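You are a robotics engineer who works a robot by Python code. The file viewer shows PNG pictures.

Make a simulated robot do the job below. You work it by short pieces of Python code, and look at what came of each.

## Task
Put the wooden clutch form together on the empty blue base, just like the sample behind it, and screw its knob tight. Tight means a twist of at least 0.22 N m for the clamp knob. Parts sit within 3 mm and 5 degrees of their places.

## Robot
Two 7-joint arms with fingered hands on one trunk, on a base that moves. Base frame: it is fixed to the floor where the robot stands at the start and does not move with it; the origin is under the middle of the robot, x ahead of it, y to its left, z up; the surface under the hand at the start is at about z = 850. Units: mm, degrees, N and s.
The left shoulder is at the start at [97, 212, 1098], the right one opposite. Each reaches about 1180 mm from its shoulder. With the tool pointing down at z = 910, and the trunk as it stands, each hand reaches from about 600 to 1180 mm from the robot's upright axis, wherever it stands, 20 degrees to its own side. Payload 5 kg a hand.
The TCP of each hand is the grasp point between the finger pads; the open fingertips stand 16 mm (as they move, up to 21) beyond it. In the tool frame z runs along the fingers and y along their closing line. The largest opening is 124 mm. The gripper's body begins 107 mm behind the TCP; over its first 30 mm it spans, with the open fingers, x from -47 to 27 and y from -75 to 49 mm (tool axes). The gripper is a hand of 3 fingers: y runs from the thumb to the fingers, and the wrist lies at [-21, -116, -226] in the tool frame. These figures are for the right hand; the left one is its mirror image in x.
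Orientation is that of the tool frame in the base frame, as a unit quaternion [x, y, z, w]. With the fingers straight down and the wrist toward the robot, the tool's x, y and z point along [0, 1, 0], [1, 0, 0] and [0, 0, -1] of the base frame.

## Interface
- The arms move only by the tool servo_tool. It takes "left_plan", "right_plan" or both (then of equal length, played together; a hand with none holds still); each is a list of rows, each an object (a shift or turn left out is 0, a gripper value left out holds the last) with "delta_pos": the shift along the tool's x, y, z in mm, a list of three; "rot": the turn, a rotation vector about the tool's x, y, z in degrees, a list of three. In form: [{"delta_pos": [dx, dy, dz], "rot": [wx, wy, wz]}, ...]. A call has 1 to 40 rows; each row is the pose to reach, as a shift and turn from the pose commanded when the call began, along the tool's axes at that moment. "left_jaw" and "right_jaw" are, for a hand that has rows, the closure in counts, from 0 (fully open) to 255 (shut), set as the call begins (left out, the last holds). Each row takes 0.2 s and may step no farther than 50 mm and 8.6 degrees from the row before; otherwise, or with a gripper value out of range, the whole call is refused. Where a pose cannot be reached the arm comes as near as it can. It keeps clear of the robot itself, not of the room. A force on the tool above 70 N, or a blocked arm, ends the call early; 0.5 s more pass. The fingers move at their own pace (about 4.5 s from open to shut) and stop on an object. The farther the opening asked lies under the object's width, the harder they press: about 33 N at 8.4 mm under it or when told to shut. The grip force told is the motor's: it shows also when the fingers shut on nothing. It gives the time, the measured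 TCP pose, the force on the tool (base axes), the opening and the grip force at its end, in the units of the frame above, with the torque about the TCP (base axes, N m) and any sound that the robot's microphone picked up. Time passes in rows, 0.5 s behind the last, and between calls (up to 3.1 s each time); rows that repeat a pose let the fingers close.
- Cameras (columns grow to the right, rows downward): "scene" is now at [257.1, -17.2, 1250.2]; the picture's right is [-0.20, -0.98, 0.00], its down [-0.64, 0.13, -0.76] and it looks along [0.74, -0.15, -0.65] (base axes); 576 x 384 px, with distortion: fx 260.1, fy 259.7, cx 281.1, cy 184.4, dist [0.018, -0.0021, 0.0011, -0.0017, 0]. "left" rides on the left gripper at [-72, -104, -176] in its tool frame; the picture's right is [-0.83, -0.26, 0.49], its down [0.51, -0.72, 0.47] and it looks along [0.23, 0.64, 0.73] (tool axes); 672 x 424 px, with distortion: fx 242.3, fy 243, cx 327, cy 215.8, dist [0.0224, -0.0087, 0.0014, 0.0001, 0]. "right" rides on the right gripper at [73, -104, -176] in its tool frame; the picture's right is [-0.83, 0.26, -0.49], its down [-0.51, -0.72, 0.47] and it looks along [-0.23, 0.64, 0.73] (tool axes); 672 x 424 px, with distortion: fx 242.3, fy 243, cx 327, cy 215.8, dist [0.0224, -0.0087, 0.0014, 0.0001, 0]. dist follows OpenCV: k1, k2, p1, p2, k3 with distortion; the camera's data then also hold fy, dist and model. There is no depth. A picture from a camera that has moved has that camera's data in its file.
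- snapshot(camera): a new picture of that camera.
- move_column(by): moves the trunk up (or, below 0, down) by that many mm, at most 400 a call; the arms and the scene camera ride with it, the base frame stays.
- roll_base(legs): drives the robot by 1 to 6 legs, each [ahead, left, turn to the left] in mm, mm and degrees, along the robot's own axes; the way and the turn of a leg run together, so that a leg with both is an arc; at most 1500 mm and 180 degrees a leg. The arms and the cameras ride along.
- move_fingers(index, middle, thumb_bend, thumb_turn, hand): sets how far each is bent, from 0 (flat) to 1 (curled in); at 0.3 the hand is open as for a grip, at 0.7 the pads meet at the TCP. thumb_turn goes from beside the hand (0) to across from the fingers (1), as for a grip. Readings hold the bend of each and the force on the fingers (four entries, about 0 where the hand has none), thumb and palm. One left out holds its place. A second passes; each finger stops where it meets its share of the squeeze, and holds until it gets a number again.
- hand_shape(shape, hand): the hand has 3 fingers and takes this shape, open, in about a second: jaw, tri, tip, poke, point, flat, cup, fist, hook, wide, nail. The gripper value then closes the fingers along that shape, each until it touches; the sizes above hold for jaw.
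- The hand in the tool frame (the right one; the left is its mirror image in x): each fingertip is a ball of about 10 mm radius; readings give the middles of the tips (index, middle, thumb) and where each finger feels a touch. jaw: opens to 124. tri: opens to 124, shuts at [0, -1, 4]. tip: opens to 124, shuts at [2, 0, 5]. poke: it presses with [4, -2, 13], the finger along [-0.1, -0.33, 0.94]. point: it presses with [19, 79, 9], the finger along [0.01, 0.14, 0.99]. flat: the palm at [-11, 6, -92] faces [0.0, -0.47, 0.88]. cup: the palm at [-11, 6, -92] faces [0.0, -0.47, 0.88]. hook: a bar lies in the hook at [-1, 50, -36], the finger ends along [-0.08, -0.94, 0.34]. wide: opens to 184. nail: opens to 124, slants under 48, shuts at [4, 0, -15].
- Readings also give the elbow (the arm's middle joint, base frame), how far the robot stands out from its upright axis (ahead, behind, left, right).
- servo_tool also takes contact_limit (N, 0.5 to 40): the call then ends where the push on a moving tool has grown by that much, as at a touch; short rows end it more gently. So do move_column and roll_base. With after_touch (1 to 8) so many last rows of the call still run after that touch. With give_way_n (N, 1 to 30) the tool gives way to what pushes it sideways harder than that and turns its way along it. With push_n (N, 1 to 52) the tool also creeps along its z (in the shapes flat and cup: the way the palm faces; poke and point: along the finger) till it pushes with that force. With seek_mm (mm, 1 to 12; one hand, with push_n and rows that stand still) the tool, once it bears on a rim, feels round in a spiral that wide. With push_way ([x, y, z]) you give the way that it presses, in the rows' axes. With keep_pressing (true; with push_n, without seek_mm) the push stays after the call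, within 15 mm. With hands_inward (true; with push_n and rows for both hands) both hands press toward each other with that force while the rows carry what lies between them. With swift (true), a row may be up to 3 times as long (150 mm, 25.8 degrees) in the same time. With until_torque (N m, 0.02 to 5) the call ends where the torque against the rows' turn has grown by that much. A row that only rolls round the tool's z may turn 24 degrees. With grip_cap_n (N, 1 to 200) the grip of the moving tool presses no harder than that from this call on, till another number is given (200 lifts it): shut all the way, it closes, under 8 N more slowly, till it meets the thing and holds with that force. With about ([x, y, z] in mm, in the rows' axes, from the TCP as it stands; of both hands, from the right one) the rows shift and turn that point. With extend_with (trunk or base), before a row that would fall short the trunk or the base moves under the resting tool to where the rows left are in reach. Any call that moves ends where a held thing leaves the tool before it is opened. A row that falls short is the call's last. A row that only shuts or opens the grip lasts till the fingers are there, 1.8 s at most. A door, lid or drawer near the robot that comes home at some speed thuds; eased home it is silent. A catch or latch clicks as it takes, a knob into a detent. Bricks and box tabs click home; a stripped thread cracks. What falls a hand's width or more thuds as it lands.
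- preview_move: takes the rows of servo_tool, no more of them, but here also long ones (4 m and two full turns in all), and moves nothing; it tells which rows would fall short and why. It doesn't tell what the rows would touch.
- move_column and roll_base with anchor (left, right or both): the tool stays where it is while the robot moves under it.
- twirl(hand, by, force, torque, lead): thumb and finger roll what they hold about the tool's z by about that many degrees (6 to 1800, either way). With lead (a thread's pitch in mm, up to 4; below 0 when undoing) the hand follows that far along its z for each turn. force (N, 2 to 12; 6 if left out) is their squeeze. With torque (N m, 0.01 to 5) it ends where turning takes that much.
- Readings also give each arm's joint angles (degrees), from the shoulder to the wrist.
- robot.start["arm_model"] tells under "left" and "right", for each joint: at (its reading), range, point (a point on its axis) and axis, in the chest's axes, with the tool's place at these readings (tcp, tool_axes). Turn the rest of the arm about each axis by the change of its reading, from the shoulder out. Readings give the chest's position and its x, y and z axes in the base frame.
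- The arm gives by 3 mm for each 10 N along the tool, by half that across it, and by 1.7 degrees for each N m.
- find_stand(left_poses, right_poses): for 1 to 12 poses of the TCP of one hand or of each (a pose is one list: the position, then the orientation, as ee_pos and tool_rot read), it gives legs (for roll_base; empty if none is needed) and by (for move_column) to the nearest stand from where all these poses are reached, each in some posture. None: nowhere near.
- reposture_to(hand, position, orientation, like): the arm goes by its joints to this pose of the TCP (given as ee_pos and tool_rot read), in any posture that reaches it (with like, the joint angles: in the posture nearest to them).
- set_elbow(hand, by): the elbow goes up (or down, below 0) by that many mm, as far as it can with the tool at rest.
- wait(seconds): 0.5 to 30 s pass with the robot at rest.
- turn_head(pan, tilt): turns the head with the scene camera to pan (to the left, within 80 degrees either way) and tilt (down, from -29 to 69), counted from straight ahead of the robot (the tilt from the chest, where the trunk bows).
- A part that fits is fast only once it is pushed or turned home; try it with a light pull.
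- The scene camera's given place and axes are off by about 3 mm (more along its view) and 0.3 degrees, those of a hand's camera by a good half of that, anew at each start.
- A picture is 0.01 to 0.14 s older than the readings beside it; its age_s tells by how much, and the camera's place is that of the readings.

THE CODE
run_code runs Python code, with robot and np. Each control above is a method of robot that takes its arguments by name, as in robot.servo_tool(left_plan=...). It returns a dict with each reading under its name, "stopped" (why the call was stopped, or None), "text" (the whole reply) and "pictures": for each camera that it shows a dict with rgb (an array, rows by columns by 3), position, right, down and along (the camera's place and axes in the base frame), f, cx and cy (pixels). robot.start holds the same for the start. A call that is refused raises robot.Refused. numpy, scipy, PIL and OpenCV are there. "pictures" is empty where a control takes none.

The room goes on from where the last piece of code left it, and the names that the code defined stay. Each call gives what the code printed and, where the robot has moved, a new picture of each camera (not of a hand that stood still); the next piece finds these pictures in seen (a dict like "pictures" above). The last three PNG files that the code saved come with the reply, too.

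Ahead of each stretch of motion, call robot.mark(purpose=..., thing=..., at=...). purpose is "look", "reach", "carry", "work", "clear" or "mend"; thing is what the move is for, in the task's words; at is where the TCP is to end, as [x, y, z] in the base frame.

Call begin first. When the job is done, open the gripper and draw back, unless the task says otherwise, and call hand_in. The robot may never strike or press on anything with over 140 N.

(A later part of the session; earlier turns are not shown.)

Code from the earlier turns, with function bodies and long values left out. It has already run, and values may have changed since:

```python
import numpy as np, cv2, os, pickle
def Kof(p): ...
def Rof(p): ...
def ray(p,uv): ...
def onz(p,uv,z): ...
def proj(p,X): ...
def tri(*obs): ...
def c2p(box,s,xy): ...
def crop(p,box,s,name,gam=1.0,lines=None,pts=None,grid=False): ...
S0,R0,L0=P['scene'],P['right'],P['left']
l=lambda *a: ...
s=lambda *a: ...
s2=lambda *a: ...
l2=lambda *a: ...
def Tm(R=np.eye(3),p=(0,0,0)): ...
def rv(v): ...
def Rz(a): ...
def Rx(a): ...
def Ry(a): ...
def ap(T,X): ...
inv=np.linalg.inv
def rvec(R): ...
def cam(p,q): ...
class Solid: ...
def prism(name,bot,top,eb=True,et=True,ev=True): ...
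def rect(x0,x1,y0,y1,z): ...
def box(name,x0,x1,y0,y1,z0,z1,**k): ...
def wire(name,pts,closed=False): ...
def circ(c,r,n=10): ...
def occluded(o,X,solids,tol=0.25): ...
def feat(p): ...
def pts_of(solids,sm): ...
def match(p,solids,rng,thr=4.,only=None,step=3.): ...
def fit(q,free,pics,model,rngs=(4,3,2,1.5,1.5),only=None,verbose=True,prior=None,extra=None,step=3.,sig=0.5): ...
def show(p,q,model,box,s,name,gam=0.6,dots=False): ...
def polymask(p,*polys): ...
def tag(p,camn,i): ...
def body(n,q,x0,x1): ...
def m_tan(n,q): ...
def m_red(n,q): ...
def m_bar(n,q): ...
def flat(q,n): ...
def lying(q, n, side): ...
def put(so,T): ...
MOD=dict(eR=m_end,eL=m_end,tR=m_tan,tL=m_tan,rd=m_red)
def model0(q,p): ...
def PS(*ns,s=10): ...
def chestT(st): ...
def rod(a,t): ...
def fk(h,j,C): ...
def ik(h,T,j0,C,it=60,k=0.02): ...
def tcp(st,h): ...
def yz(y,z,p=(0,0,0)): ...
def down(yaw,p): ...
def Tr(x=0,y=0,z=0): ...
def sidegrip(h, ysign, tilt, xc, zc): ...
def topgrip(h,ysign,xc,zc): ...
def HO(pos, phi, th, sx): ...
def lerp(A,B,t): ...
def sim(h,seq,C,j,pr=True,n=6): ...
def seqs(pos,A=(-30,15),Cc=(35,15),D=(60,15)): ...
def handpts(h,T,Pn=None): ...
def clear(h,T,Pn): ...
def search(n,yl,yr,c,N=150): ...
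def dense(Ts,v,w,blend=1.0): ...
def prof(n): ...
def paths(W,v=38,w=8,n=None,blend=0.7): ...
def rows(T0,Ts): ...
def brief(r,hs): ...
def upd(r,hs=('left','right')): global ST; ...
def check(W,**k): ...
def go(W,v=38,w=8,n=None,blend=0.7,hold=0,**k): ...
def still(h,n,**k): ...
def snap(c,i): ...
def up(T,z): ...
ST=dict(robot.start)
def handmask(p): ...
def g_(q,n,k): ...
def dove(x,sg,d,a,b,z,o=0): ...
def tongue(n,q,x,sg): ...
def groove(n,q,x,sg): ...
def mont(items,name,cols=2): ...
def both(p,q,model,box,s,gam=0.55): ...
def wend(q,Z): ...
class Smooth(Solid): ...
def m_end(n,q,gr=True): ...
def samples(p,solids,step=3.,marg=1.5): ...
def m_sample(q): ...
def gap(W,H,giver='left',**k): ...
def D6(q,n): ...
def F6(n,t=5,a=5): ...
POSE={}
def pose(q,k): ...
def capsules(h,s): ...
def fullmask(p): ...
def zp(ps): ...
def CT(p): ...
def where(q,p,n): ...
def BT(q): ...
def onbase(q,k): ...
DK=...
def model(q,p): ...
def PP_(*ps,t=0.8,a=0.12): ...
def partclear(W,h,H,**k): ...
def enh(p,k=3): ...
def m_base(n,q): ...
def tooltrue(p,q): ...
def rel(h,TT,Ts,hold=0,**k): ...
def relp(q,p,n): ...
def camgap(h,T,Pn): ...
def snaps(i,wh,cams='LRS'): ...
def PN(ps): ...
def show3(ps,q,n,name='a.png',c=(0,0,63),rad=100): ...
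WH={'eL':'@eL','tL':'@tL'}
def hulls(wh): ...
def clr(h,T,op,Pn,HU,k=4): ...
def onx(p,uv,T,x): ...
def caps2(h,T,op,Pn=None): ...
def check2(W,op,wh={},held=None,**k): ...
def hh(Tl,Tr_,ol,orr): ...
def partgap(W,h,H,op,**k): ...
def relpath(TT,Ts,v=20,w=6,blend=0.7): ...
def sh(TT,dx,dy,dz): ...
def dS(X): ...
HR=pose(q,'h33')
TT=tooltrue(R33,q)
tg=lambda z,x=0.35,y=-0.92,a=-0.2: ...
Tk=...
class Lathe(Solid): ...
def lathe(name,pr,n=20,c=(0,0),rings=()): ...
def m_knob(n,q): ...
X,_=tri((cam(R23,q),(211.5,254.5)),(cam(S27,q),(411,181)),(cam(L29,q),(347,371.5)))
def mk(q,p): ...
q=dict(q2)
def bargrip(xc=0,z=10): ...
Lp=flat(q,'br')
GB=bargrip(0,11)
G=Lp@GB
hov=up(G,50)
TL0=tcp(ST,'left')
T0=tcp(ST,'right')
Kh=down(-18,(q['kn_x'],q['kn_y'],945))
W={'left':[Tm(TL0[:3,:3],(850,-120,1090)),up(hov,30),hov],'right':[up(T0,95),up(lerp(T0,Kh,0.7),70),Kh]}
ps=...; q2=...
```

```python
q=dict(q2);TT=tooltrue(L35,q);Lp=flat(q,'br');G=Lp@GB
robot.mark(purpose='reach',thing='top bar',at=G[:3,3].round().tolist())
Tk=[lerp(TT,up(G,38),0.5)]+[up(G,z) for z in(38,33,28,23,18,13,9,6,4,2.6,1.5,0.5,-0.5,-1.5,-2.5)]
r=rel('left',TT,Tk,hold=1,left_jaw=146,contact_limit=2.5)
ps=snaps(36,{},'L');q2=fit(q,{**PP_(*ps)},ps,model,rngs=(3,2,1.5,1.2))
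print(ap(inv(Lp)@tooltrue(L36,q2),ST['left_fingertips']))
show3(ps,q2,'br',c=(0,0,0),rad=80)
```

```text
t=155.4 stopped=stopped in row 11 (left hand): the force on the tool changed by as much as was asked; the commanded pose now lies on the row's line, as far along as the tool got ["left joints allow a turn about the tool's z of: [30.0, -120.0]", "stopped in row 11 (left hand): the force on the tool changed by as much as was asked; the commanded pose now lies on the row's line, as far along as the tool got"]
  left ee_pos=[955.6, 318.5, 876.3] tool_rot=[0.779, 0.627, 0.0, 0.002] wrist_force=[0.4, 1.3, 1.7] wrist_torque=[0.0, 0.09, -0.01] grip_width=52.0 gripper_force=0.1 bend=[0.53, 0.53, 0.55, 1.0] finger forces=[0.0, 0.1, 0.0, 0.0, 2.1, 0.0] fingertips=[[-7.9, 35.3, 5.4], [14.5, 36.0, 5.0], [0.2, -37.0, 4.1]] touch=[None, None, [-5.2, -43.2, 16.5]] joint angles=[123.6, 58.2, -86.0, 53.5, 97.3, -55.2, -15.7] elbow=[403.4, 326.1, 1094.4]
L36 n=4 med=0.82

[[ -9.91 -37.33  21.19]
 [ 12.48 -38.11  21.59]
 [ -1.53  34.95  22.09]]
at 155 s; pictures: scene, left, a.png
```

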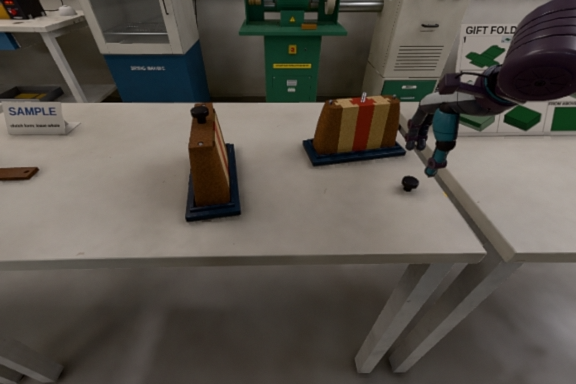

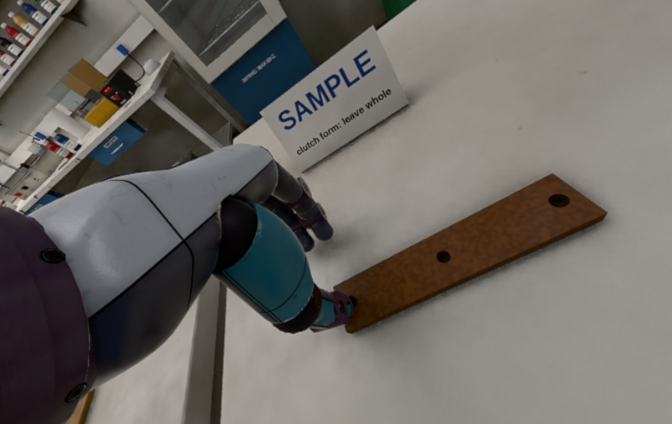

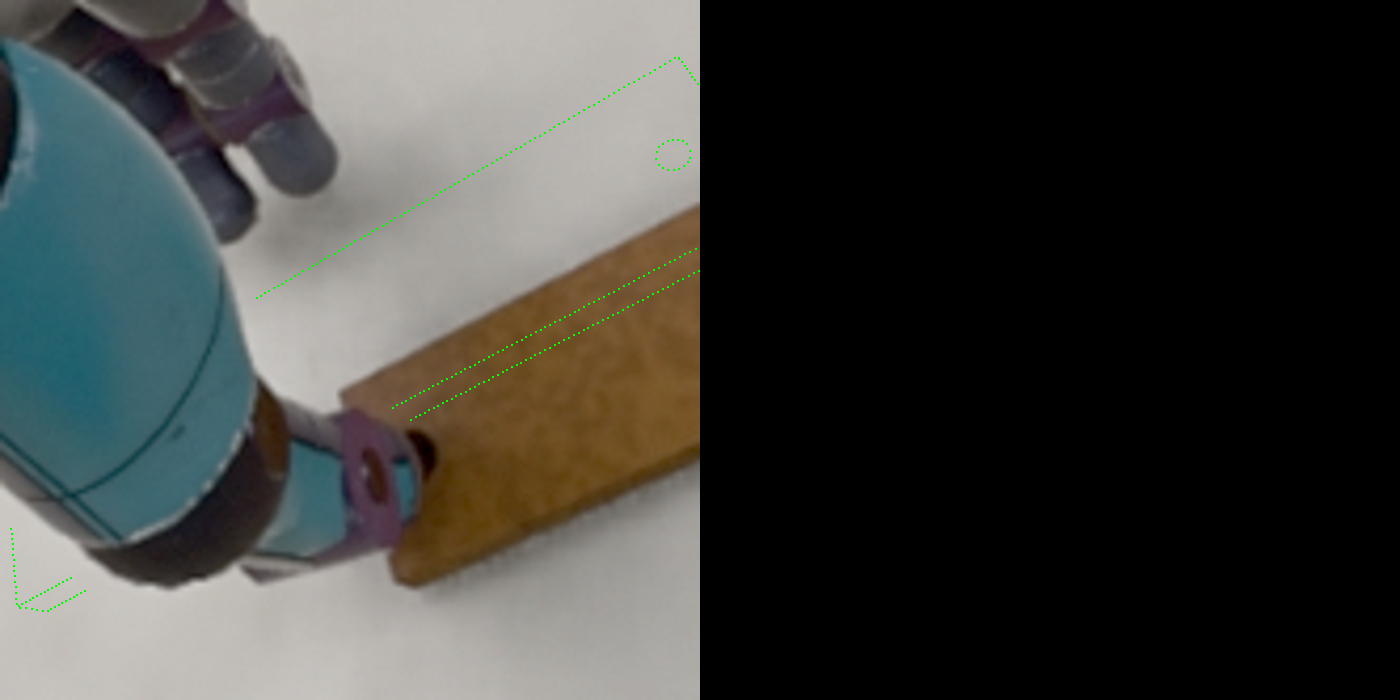

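```python
ps=snaps(36,{})
X=onz(cam(L36,q),[(444,256.5),(559.5,200.5)],q['zt']+q['ah']);print(X,np.linalg.norm(X[0]-X[1]))
d=X[0]-X[1];q.update(br_x=X[0,0],br_y=X[0,1],br_a=np.degrees(np.arctan2(d[1],d[0])),hr=4.5)
def m_bar(n,q):
    L,W,h=q['aL']/2,q['aW']/2,q['ah']
    return [box(n,-L,L,-W,W,0,h)]+([wire(n+'_hole',circ((x,0,h),r_,12),True) for x,r_ in((-q['hx'],q['hr']),(0,q['hc']),(q['hx'],q['hr']))] if n=='br' else [])
MOD['br']=m_bar;q['hc']=3.8;DK.append('hc')
q2=fit(q,{**PP_(*ps),**PS('@tL','@eL','@tR','@eR','@rd',s=.4),**PS('br',s=3),**{k:1 for k in('aL','aW','ah','hx','hr','hc')}},ps,model,rngs=(3,2,1.5,1.2),step=2)
show(L36,q2,model,(290,150,640,360),4,'a.png');show3(ps[1:],q2,'rd','b.png',c=(0,0,70),rad=150)
print(ap(inv(flat(q2,'br'))@tooltrue(L36,q2),ST['left_fingertips']+[ST['left_touch'][2]]))
```

```text
[[902.84 239.79 860.35]
 [884.63 160.1  860.35]] 81.7373803203838
L36 n=454 med=0.07 | R36 n=1109 med=0.15 | S36 n=1062 med=0.18
@tL_x=39.85(0.18), @tL_y=-0.73(0.20), @tL_a=-0.32(0.23), @eL_x=59.72(0.19), @eL_y=-0.56(0.24), @eL_a=0.00(0.25), @tR_x=-40.09(0.17), @tR_y=-0.59(0.19), @tR_a=179.37(0.28), @eR_x=-60.79(0.13), @eR_y=-0.32(0.20), @eR_a=180.79(0.22), @rd_x=0.23(0.17), @rd_y=-0.57(0.20), @rd_a=-0.36(0.26), br_x=901.79(0.60), br_y=240.29(0.62), br_a=77.14(0.12), aL=187.26(0.51), aW=39.51(0.12), ah=10.30(0.16), hx=81.87(0.24), hr=5.30(0.09), hc=4.81(0.12)
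[[ 81.19 -68.35  20.95]
 [103.59 -68.88  21.35]
 [ 88.74   4.01  21.89]
 [ 83.29  10.11   9.47]]
at 155 s; pictures: a.png, b.png
```

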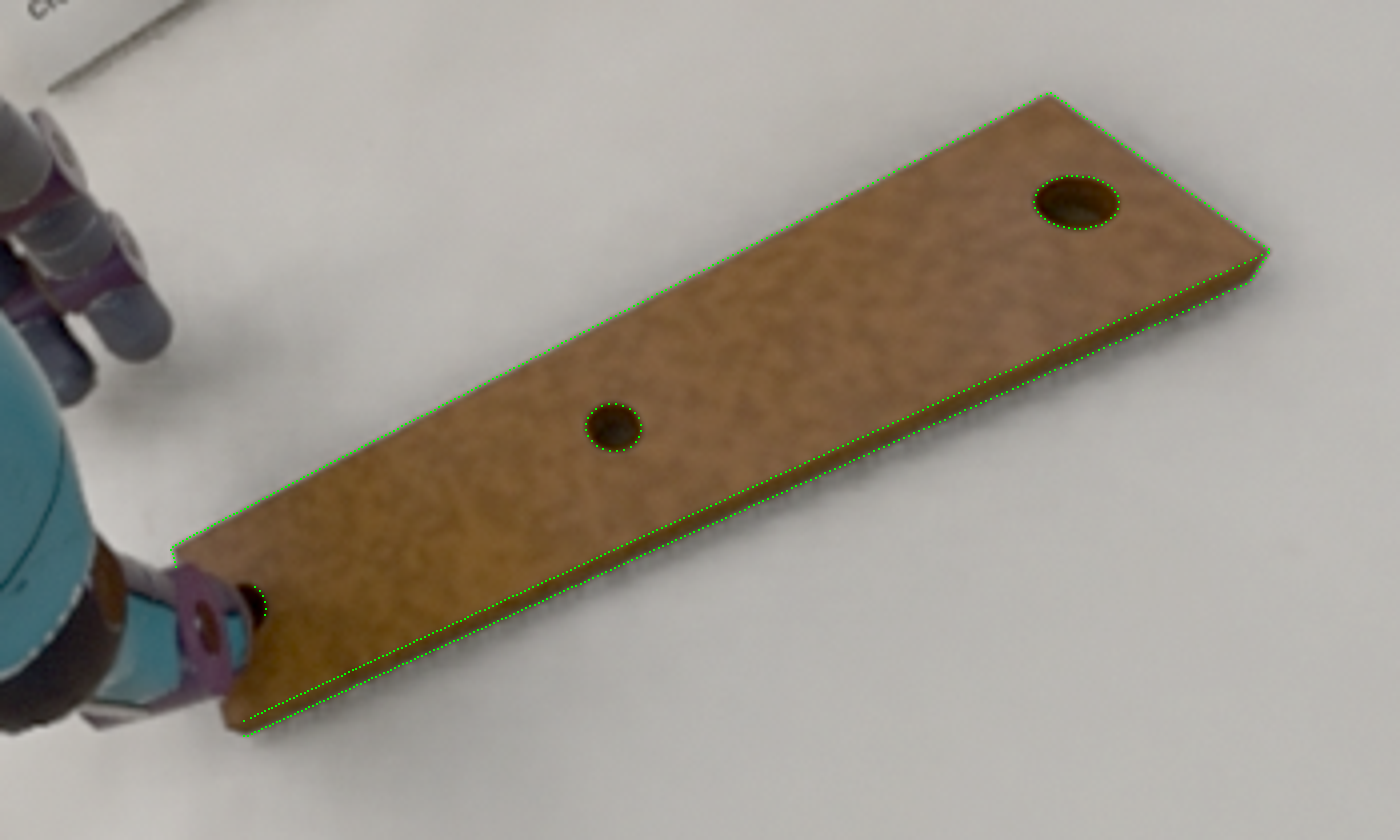

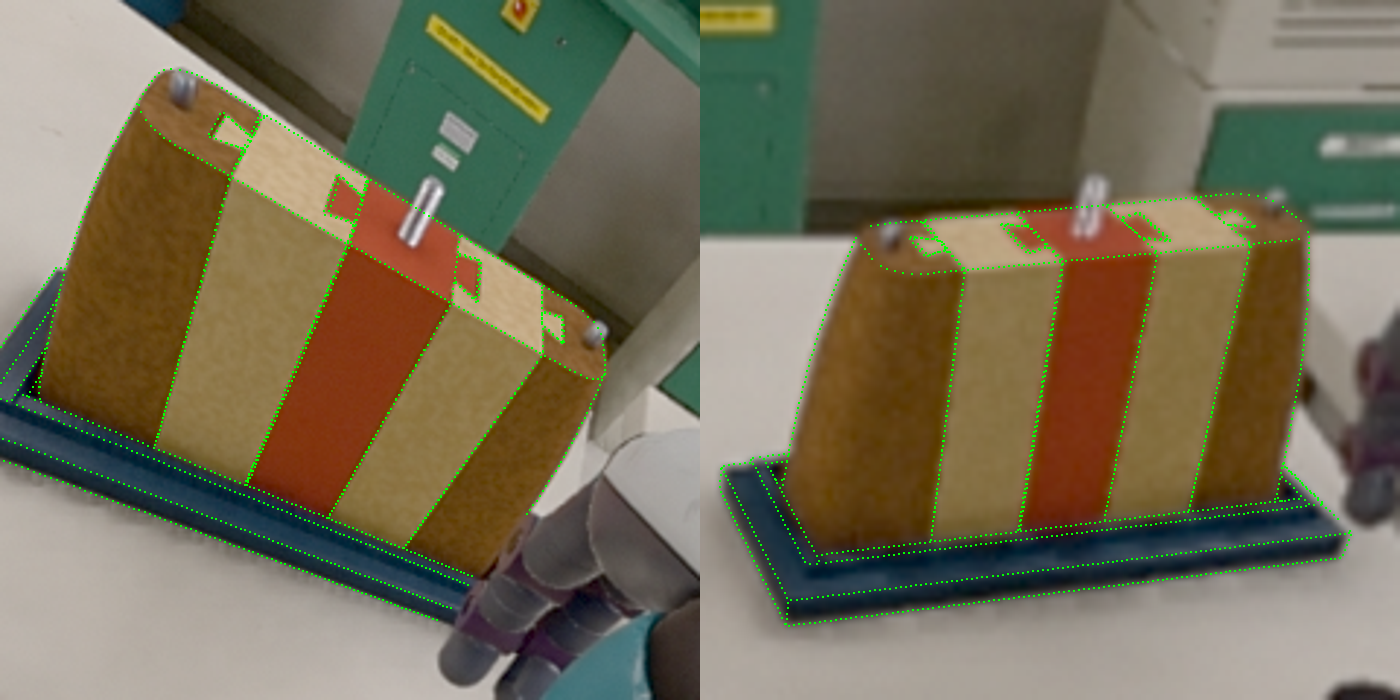

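```python
q=dict(q2);q['ah']=10;TT=tooltrue(L36,q);Lp=flat(q,'br');GB=bargrip(0,11.5);G=Lp@GB
robot.mark(purpose='mend',thing='top bar (it shifted on the table)',at=G[:3,3].round().tolist())
r=rel('left',TT,relpath(TT,[up(TT,18),up(G,28),up(G,17)],v=22))
ps=snaps(37,{},'LS');q2=fit(q,{**PP_(*ps),**PS('br',s=.5)},ps,model,rngs=(4,2,1.5,1.2),step=2)
print(inv(tooltrue(L37,q2))@flat(q2,'br')@GB);show3(ps[:1],q2,'br',c=(-20,0,0),rad=100)
```

```text
t=157.3 stopped=None ["left joints allow a turn about the tool's z of: [80.0, -160.0]"]
  left ee_pos=[903.1, 236.4, 882.7] tool_rot=[0.781, 0.624, 0.002, -0.001] wrist_force=[-0.3, -0.2, 0.1] wrist_torque=[-0.04, 0.03, 0.01] grip_width=53.9 gripper_force=0.1 bend=[0.53, 0.53, 0.52, 1.0] finger forces=[0.1, 0.0, 0.0, 0.0, 0.0, 0.0] fingertips=[[-7.9, 35.3, 5.4], [14.5, 36.0, 5.0], [0.1, -37.3, 2.5]] joint angles=[125.5, 65.2, -88.8, 75.4, 88.0, -54.2, 2.3] elbow=[356.3, 360.8, 1099.7]
L37 n=203 med=0.07 | S37 n=1072 med=0.19
br_x=901.52(0.38), br_y=239.74(0.39), br_a=77.17(0.13)
[[ 1.   -0.   -0.01 -1.57]
 [ 0.    1.    0.    0.33]
 [ 0.01 -0.    1.   15.66]
 [ 0.    0.    0.    1.  ]]
at 157 s; pictures: scene, left, a.png
```

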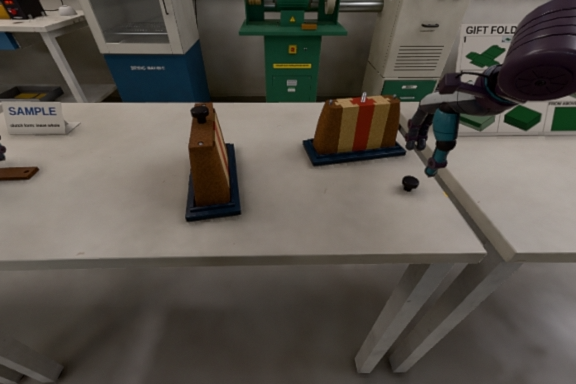

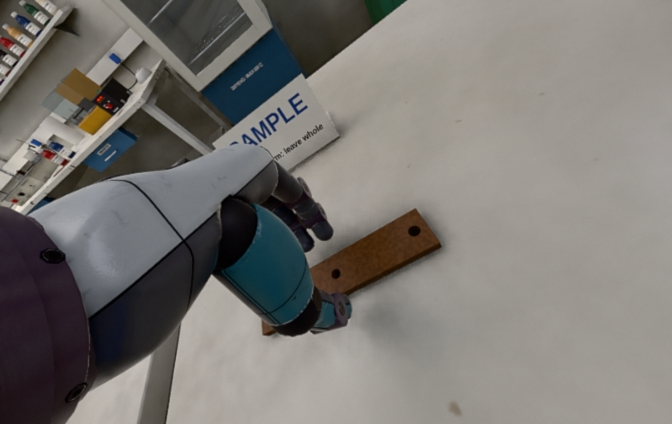

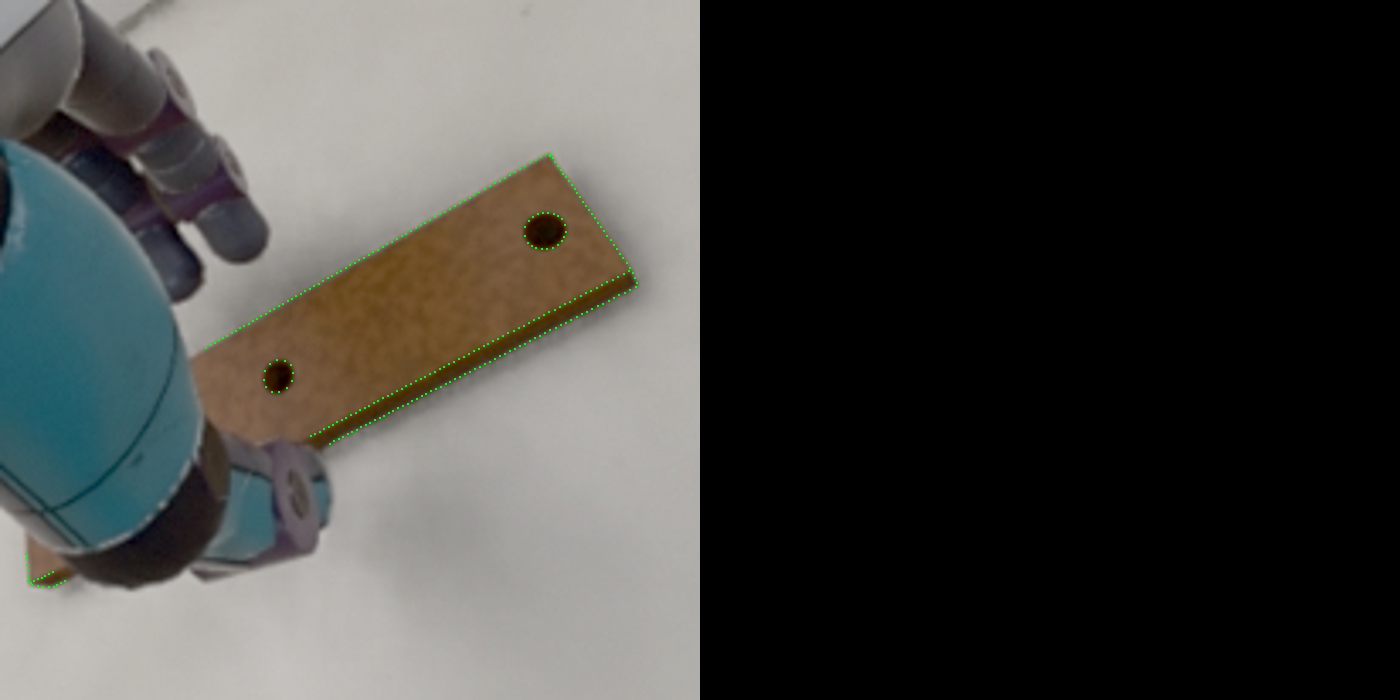

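```python
q=dict(q2);TT=tooltrue(L37,q);Lp=flat(q,'br');G=Lp@GB
robot.mark(purpose='reach',thing='top bar',at=G[:3,3].round().tolist())
r=rel('left',TT,[up(G,z) for z in(11.5,7.5,4.5,2.6,1.4,0.4,-0.5,-1.3,-2)],hold=1,contact_limit=2.5)
if r['left_ee_pos'][2]<870: r=still('left',2,left_jaw=255,grip_cap_n=14)
POSE['h38']=Lp.copy();ps=snaps(38,{'br':'h38'},'LS')
CZ=CZi=np.eye(4)
q2=fit(q,{**PP_(*ps),**F6('h38',2,2)},ps,model,rngs=(4,2,1.5,1.2),step=2)
HB=inv(tooltrue(L38,q2))@pose(q2,'h38');print(ap(inv(HB),ST['left_fingertips']),ap(inv(HB),[t for t in ST['left_touch'] if t]));show3(ps[:1],q2,'br',c=(-20,0,0),rad=100)
```

```text
t=159.4 stopped=None ["left joints allow a turn about the tool's z of: [80.0, -160.0]"]
  left ee_pos=[902.7, 235.5, 866.1] tool_rot=[0.781, 0.624, -0.001, 0.002] wrist_force=[-0.6, 0.7, 0.6] wrist_torque=[0.01, -0.02, -0.03] grip_width=53.9 gripper_force=0.0 bend=[0.53, 0.53, 0.52, 1.0] finger forces=[0.4, 0.4, 0.0, 0.0, 0.0, 0.0] fingertips=[[-7.9, 35.3, 5.4], [14.5, 36.0, 5.0], [0.1, -37.3, 2.5]] touch=[[-13.4, 38.3, 16.1], [10.4, 34.1, 16.4], None] joint angles=[123.9, 65.1, -88.6, 75.3, 88.2, -52.8, 2.3] elbow=[357.7, 359.1, 1094.4]
t=161.4 stopped=None ["left joints allow a turn about the tool's z of: [80.0, -160.0]"]
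  left ee_pos=[901.9, 235.3, 866.7] tool_rot=[0.781, 0.624, -0.001, 0.001] wrist_force=[0.2, 0.4, 4.0] mean force=[0.06, -0.02, 2.04] wrist_torque=[-0.02, 0.06, 0.0] grip_width=31.5 gripper_force=13.9 bend=[0.6, 0.6, 0.58, 1.0] finger forces=[7.3, 5.5, 0.1, 0.1, 13.4, 0.0] fingertips=[[-8.3, 24.9, 3.9], [15.6, 25.4, 4.6], [0.6, -29.3, 4.1]] touch=[[-8.1, 18.1, 7.8], [15.6, 16.5, 6.6], [0.5, -21.6, 7.1]] joint angles=[123.9, 65.0, -88.5, 75.3, 88.3, -53.0, 2.3] elbow=[357.0, 358.7, 1093.5]
L38 n=204 med=0.08 | S38 n=1057 med=0.18
h38_t0=0.17(0.69), h38_t1=1.26(0.62), h38_t2=-0.45(0.52), h38_r0=0.22(0.32), h38_r1=0.04(0.23), h38_r2=1.26(0.16)
[[-12.09 -26.6   12.01]
 [ 11.8  -27.55  11.22]
 [ -2.16  27.42  11.86]] [[-11.77 -19.8    8.12]
 [ 11.96 -18.65   9.23]
 [ -2.41  19.73   8.85]]
at 161 s; pictures: scene, left, a.png
```

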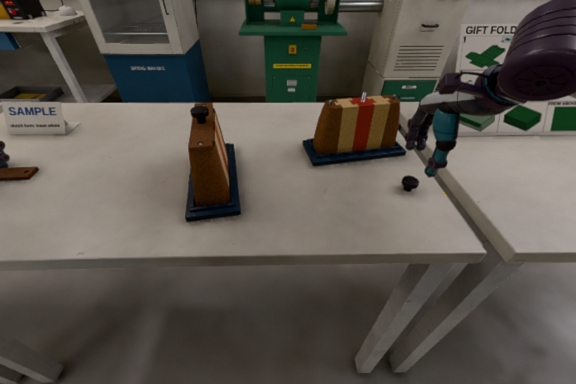

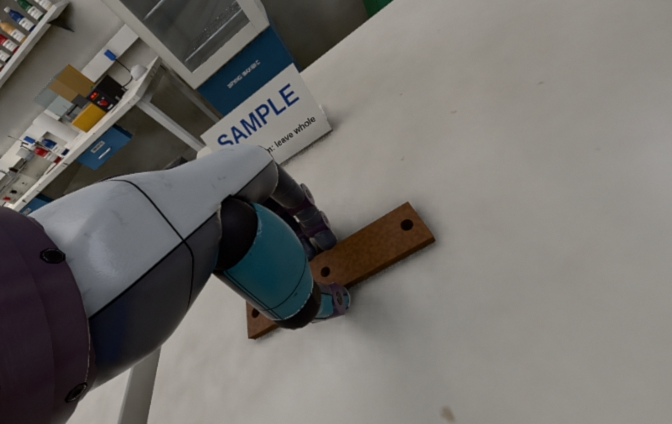

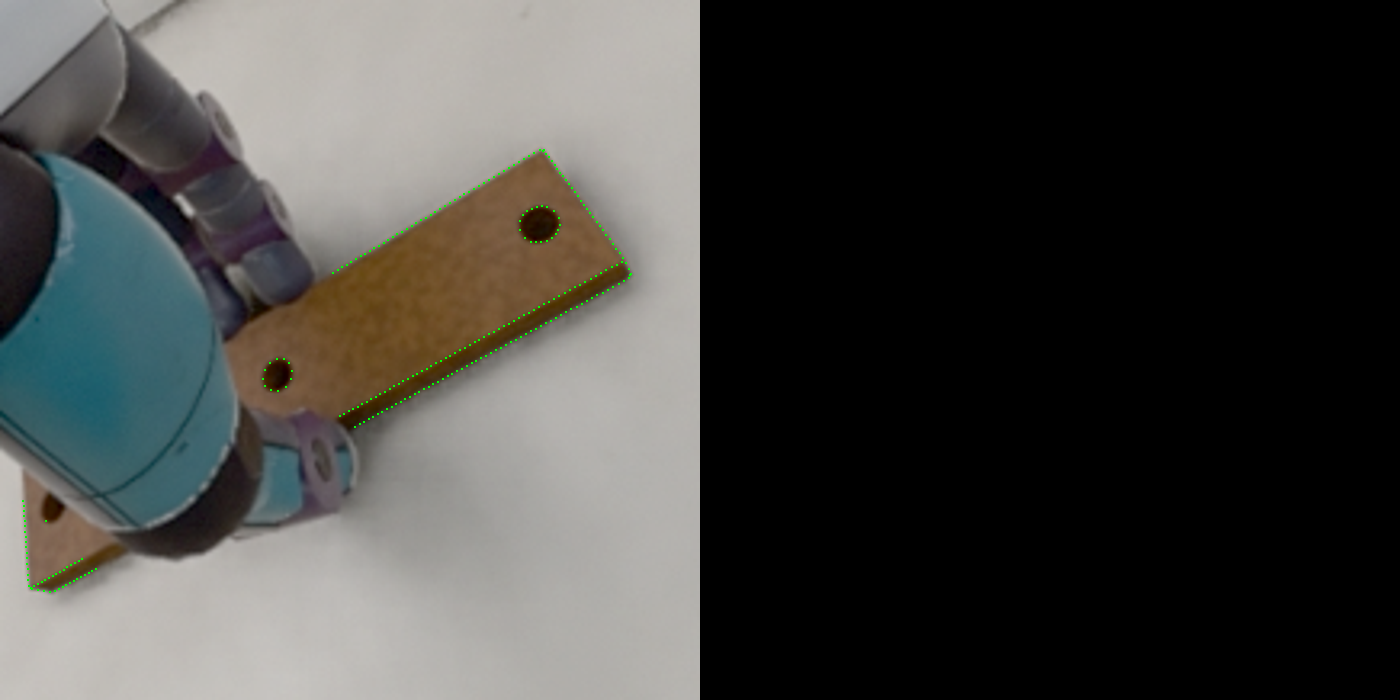

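```python
import inspect
q=dict(q2)
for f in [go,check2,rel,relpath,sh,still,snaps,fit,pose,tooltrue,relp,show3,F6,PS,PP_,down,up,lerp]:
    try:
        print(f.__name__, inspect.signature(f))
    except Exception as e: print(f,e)
print(ST['text'] if 'text' in ST else ST.keys())
print(np.round(HB,2))
print(WH)
print(POSE.keys())
print({k:round(v,2) for k,v in q.items() if not k[0] in 'LRS' and not k.startswith('h')})
```

```text
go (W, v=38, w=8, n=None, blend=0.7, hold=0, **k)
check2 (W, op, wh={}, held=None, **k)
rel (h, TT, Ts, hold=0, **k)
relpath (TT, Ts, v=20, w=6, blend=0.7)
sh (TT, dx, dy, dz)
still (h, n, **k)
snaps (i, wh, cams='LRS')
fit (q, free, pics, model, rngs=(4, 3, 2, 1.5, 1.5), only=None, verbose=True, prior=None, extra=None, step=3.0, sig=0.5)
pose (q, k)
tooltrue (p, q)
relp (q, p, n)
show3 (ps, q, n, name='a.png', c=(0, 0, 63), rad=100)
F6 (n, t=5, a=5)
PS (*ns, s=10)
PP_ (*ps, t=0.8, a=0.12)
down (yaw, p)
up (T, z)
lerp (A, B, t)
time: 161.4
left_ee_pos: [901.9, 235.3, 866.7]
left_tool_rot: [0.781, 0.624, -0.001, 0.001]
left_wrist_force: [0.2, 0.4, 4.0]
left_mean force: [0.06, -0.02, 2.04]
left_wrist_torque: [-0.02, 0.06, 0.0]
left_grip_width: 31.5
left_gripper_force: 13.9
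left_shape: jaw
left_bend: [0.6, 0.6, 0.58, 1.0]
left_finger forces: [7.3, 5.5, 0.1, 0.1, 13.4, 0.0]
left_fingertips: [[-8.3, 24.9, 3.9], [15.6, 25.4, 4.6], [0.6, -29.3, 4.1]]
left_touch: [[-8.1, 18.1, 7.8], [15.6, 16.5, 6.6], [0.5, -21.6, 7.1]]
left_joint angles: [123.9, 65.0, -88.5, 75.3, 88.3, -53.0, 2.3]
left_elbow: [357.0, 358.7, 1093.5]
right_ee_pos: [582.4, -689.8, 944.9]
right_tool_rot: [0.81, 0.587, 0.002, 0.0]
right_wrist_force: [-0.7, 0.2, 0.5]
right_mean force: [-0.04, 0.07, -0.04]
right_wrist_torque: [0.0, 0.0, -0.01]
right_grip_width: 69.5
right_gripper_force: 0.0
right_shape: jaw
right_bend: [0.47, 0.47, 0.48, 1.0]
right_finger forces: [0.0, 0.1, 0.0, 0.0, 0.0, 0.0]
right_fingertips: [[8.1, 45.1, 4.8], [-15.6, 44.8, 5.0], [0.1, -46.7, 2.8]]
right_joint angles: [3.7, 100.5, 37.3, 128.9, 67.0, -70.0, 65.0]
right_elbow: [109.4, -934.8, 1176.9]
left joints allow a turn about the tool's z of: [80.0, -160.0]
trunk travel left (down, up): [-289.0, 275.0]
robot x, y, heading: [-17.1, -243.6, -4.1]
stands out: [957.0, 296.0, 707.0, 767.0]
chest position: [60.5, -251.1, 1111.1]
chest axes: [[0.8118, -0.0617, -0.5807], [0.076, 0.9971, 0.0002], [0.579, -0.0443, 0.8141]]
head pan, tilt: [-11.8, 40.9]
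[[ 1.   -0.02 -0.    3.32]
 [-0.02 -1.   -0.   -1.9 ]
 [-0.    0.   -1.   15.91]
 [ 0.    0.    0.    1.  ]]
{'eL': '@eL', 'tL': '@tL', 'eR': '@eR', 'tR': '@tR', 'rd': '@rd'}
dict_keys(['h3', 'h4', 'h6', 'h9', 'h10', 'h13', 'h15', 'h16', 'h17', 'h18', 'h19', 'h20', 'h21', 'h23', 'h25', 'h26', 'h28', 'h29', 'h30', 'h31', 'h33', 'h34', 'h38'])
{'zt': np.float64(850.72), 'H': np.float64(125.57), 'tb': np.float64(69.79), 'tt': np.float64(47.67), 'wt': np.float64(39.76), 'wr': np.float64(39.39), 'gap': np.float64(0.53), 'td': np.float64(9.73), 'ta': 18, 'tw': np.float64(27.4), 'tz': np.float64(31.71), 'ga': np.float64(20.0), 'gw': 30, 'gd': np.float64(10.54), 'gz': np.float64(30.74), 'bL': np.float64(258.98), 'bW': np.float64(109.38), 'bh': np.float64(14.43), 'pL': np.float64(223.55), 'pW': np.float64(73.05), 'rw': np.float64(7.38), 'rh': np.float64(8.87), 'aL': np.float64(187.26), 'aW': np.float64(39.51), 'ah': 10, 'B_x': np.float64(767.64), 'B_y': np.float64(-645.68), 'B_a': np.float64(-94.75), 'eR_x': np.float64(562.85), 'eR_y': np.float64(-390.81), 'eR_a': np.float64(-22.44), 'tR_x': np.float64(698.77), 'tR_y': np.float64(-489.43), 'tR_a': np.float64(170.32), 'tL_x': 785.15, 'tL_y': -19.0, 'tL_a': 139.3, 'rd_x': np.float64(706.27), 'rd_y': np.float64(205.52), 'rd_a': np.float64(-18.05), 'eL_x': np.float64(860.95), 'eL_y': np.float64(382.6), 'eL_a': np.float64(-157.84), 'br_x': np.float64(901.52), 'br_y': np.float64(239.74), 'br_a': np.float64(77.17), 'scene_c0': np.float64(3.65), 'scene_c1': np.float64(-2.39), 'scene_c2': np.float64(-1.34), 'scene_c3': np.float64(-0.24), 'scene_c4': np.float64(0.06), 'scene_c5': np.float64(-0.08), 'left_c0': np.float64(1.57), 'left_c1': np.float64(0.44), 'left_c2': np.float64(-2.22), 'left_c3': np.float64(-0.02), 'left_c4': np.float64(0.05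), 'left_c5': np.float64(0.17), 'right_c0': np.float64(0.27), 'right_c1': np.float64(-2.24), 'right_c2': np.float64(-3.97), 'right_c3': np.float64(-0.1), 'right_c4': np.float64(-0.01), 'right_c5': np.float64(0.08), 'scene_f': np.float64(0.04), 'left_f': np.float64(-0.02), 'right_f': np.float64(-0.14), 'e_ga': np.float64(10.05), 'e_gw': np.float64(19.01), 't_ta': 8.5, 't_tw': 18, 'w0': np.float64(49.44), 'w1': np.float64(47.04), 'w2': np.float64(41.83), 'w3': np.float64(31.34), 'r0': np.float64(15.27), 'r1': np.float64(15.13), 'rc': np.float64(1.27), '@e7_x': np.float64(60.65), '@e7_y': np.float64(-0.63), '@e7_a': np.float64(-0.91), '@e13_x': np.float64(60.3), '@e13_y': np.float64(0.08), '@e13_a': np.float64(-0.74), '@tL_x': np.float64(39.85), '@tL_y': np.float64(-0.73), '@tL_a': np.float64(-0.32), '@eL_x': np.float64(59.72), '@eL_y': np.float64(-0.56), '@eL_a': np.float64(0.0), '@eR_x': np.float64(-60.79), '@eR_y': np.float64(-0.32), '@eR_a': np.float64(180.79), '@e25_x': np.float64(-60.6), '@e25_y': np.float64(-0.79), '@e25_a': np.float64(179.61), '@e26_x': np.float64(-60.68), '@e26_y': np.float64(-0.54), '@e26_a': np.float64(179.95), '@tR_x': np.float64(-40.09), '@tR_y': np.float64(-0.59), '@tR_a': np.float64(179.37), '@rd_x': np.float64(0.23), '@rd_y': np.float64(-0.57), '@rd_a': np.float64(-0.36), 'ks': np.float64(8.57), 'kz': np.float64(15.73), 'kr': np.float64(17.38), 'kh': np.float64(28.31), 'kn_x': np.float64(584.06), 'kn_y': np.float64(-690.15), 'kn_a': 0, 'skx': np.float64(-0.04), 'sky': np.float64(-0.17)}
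at 161 s; pictures: none, as the robot has not moved
```

```python
from PIL import Image
ps=snaps(39,{'br':('L39','h39')}); POSE['h39']=HB
for p,n in zip(ps,'LRS'):
    Image.fromarray(p['rgb']).resize((p['rgb'].shape[1]*2,p['rgb'].shape[0]*2),Image.LANCZOS).save(n+'.png')
TL=tcp(ST,'left')
Tbar=lambda dz: BT(q)@Tm(Rz(180),(0.1,-0.55,q['H']+dz))@inv(HB)
print(np.round(Tbar(0),2), yz(Tbar(0)))
print(np.round(flat(q,'S'),2))
VB=box('',-94,94,-20,20,0,10).V
VB=np.array([[x,y,z] for x in np.linspace(-94,94,25) for y in (-20,0,20) for z in (0,10)])
W={'left':[up(TL,900),up(lerp(TL,Tbar(0),0.12),1020),up(lerp(TL,Tbar(0),0.4),1095),up(lerp(TL,Tbar(0),0.8),1090),Tbar(45)]}
print([np.round(T[:3,3]) for T in W['left']])
check2(W,32,held={'left':(HB,VB)})
```

```text
Traceback (most recent call last):
  File "code74", line 7, in <module>
    print(np.round(Tbar(0),2), yz(Tbar(0)))
                               ~~^^^^^^^^^
TypeError: yz() missing 1 required positional argument: 'z'
at 161 s; pictures: L.png, R.png, S.png
```

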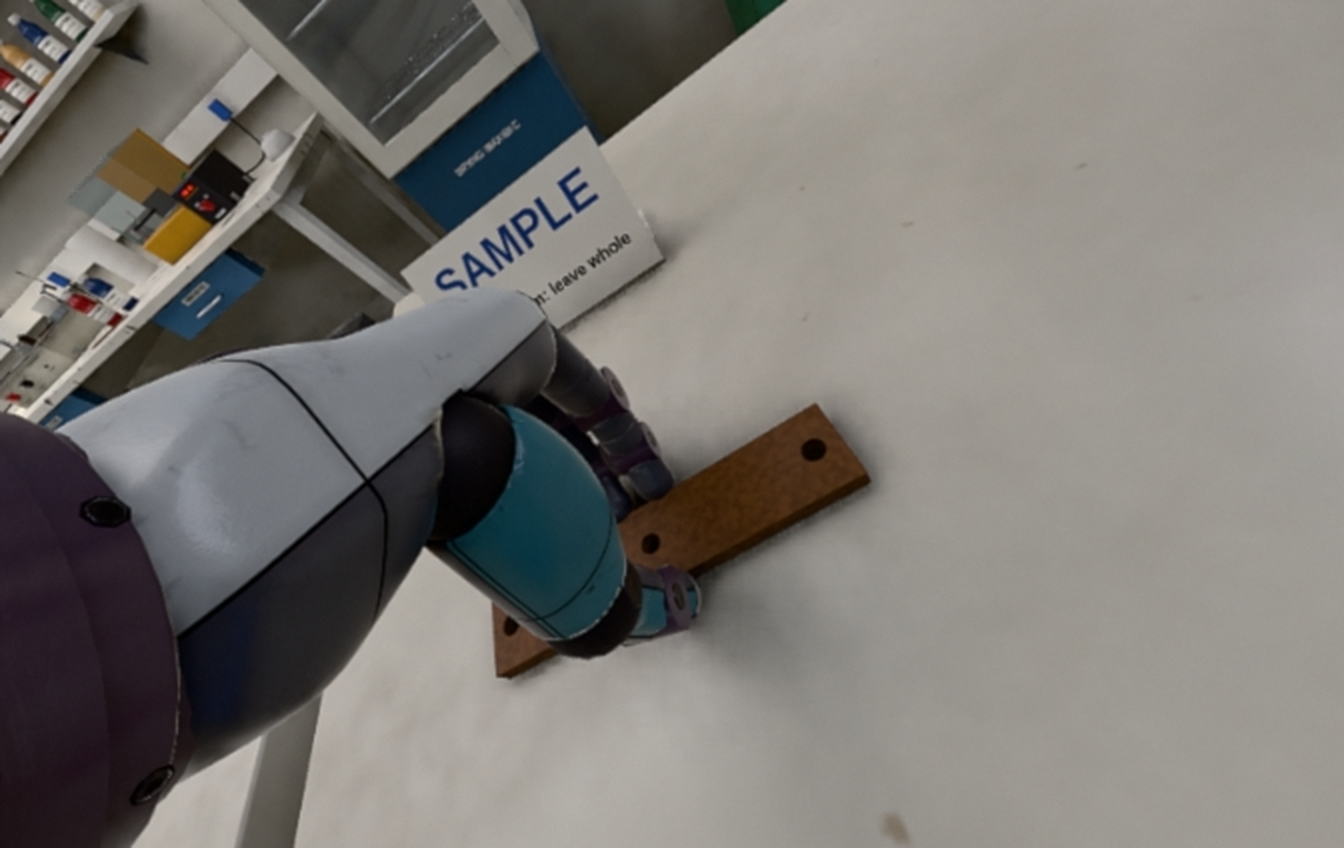

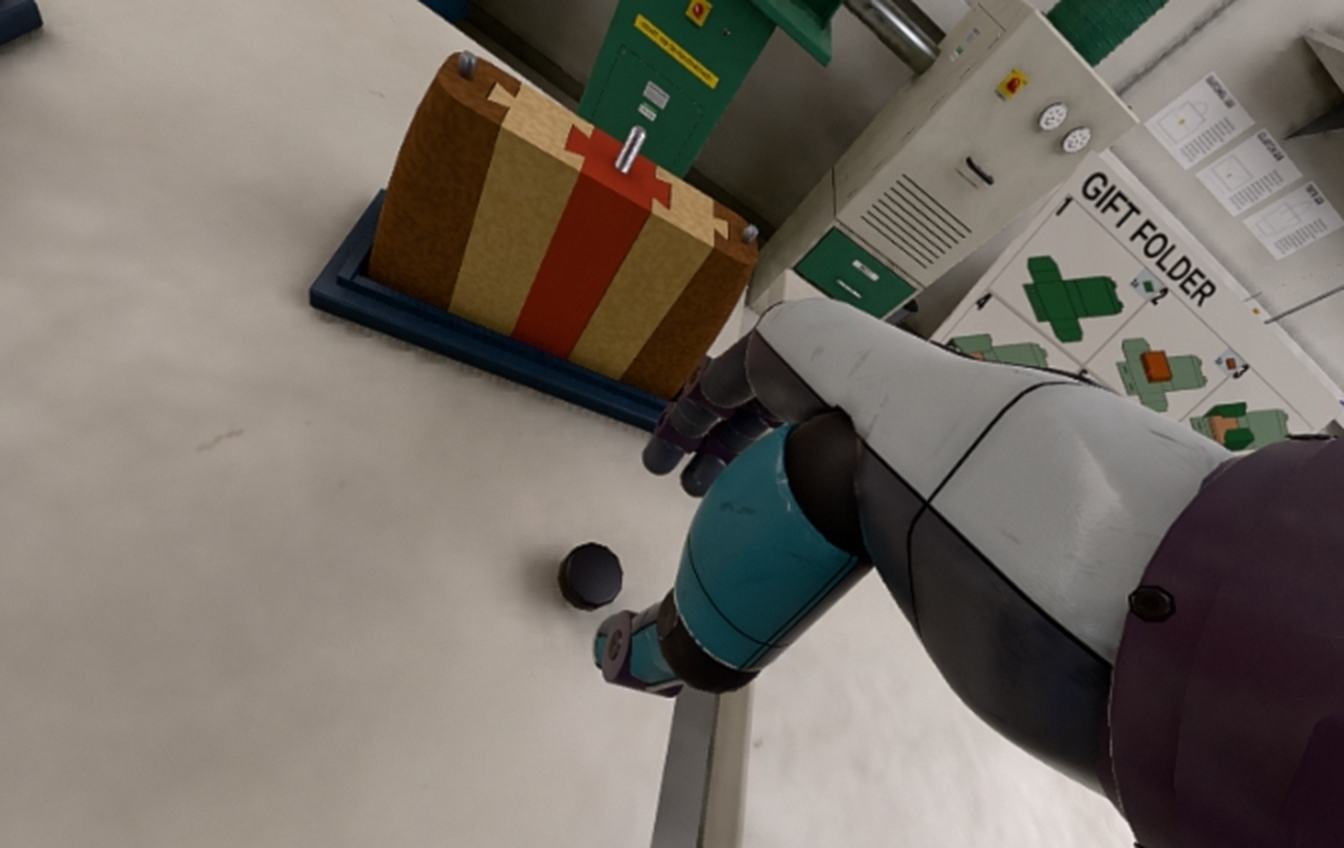

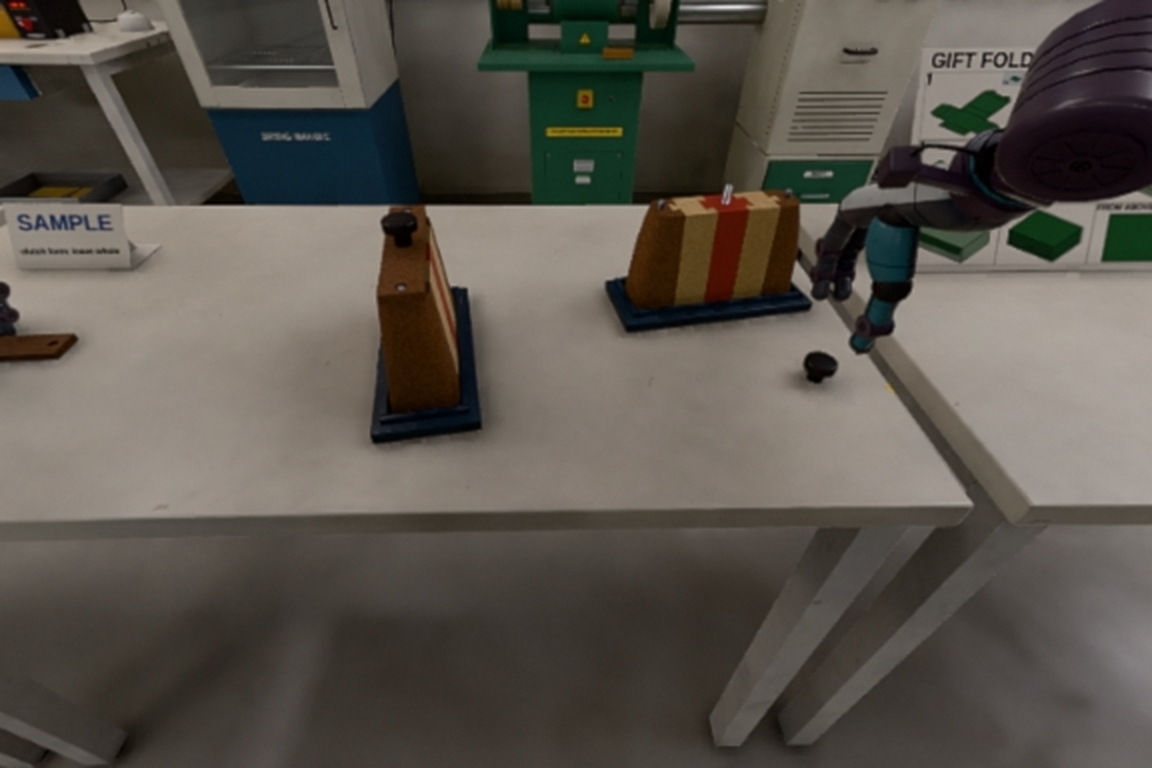

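```python
print(np.round(Tbar(0),2))
VB=np.array([[x,y,z] for x in np.linspace(-94,94,25) for y in (-20,0,20) for z in (0,10)])
W={'left':[up(TL,900),up(lerp(TL,Tbar(0),0.12),1020),up(lerp(TL,Tbar(0),0.4),1095),up(lerp(TL,Tbar(0),0.8),1090),Tbar(45)]}
print([np.round(T[:3,3]) for T in W['left']])
check2(W,32,held={'left':(HB,VB)})
```

```text
[[   0.1     0.99   -0.    768.67]
 [   0.99   -0.1    -0.   -649.18]
 [  -0.     -0.     -1.   1006.63]
 [   0.      0.      0.      1.  ]]
[array([ 902.,  235., 1767.]), array([ 886.,  129., 1903.]), array([ 849., -118., 2018.]), array([ 795., -472., 2069.]), array([ 769., -649., 1052.])]
Traceback (most recent call last):
  File "code75", line 5, in <module>
    check2(W,32,held={'left':(HB,VB)})
    ~~~~~~^^^^^^^^^^^^^^^^^^^^^^^^^^^^
  File "code40", line 6, in check2
    PP=paths(W,**k);r=robot.preview_move(**{h+'_plan':rows(tcp(ST,h),Ts) for h,Ts in PP.items()});print('rows',len(list(PP.values())[0]),[l for l in r['text'].split('\n') if 'fingertips' not in l]);C=chestT(ST);HU=hulls(wh);worst=99
                      ~~~~~~~~~~~~~~~~~~^^^^^^^^^^^^^^^^^^^^^^^^^^^^^^^^^^^^^^^^^^^^^^^^^^^^^^^^^
Refused: the rows must be a list of 1 to 40 entries
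at 161 s; pictures: none, as the robot has not moved
```

```python
def atz(T,z): return up(T,z-T[2,3])
W={'left':[atz(TL,900),atz(lerp(TL,Tbar(0),0.12),1020),atz(lerp(TL,Tbar(0),0.35),1095),atz(lerp(TL,Tbar(0),0.8),1090),Tbar(45)]}
print([np.round(T[:3,3]) for T in W['left']])
check2(W,32,held={'left':(HB,VB)})
```

```text
[array([902., 235., 900.]), array([ 886.,  129., 1020.]), array([ 855.,  -74., 1095.]), array([ 795., -472., 1090.]), array([ 769., -649., 1052.])]
rows 28 ['every row is in reach']
  left margin 13 camgap 60 [137. -10. -82.  63.  63. -88.  71.] [(('br', 'part'), 5), (('br', 'fing'), 6), (('ta', 'part'), 15), (('ta', 'fing'), 17), (('Sk', 'part'), 42), (('eR', 'part'), 45)]
at 161 s; pictures: scene
```

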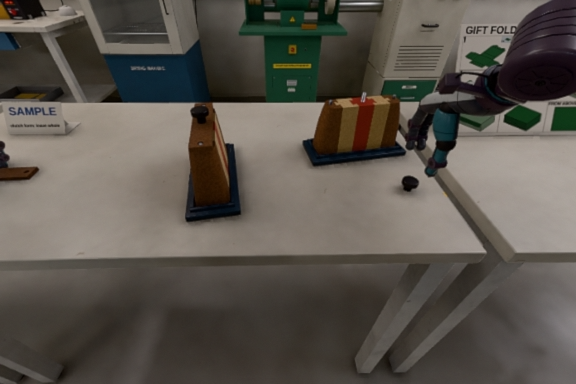

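```python
robot.mark(purpose='carry',thing='top bar of the clutch form',at=[float(v) for v in Tbar(0)[:3,3]])
r=rel('left',TL,[up(TL,z) for z in (2,6,13,22,30)])
print({k:ST[k] for k in ST if k.startswith('left_') and k[5:] in ('ee_pos','wrist_force','grip_width','gripper_force','finger forces','fingertips','touch')},ST.get('stopped'))
POSE['h40']=HB
ps=snaps(40,{'br':('L40','h40')},'L')
q2=fit(q,{**F6('h40',3,5)},ps,model,rngs=(3,2,1.5,1.2),only=['br'])
print(np.round(pose(q2,'h40'),3))
show3(ps,q2,'br',c=(0,0,5),rad=120)
```

```text
t=162.9 stopped=None ["left joints allow a turn about the tool's z of: [70.0, -160.0]"]
  left ee_pos=[902.8, 235.4, 893.7] tool_rot=[0.781, 0.624, -0.002, 0.002] wrist_force=[0.9, 0.4, -0.6] wrist_torque=[-0.03, 0.0, -0.01] grip_width=21.8 gripper_force=14.6 bend=[0.64, 0.63, 0.62, 1.0] finger forces=[6.1, 5.7, 0.0, 0.0, 14.1, 0.0] fingertips=[[-8.1, 18.9, 4.8], [15.2, 20.6, 5.0], [0.6, -24.1, 3.8]] touch=[[-8.2, 12.6, 5.3], [14.8, 12.9, 7.3], [6.5, -25.6, 15.2]] joint angles=[125.3, 64.9, -87.2, 75.2, 88.1, -55.6, 2.3] elbow=[360.0, 358.4, 1101.8]
{'left_ee_pos': [902.8, 235.4, 893.7], 'left_wrist_force': [0.9, 0.4, -0.6], 'left_grip_width': 21.8, 'left_gripper_force': 14.6, 'left_finger forces': [6.1, 5.7, 0.0, 0.0, 14.1, 0.0], 'left_fingertips': [[-8.1, 18.9, 4.8], [15.2, 20.6, 5.0], [0.6, -24.1, 3.8]], 'left_touch': [[-8.2, 12.6, 5.3], [14.8, 12.9, 7.3], [6.5, -25.6, 15.2]]} None
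L40 n=45 med=0.22
h40_t0=0.36(0.14), h40_t1=0.66(0.83), h40_t2=2.25(1.56), h40_r0=-8.66(1.32), h40_r1=3.30(1.05), h40_r2=-0.57(0.48)
[[ 1.   -0.01  0.05  3.66]
 [-0.01 -0.99 -0.15 -2.57]
 [ 0.05  0.15 -0.99 13.65]
 [ 0.    0.    0.    1.  ]]
at 163 s; pictures: scene, left, a.png
```

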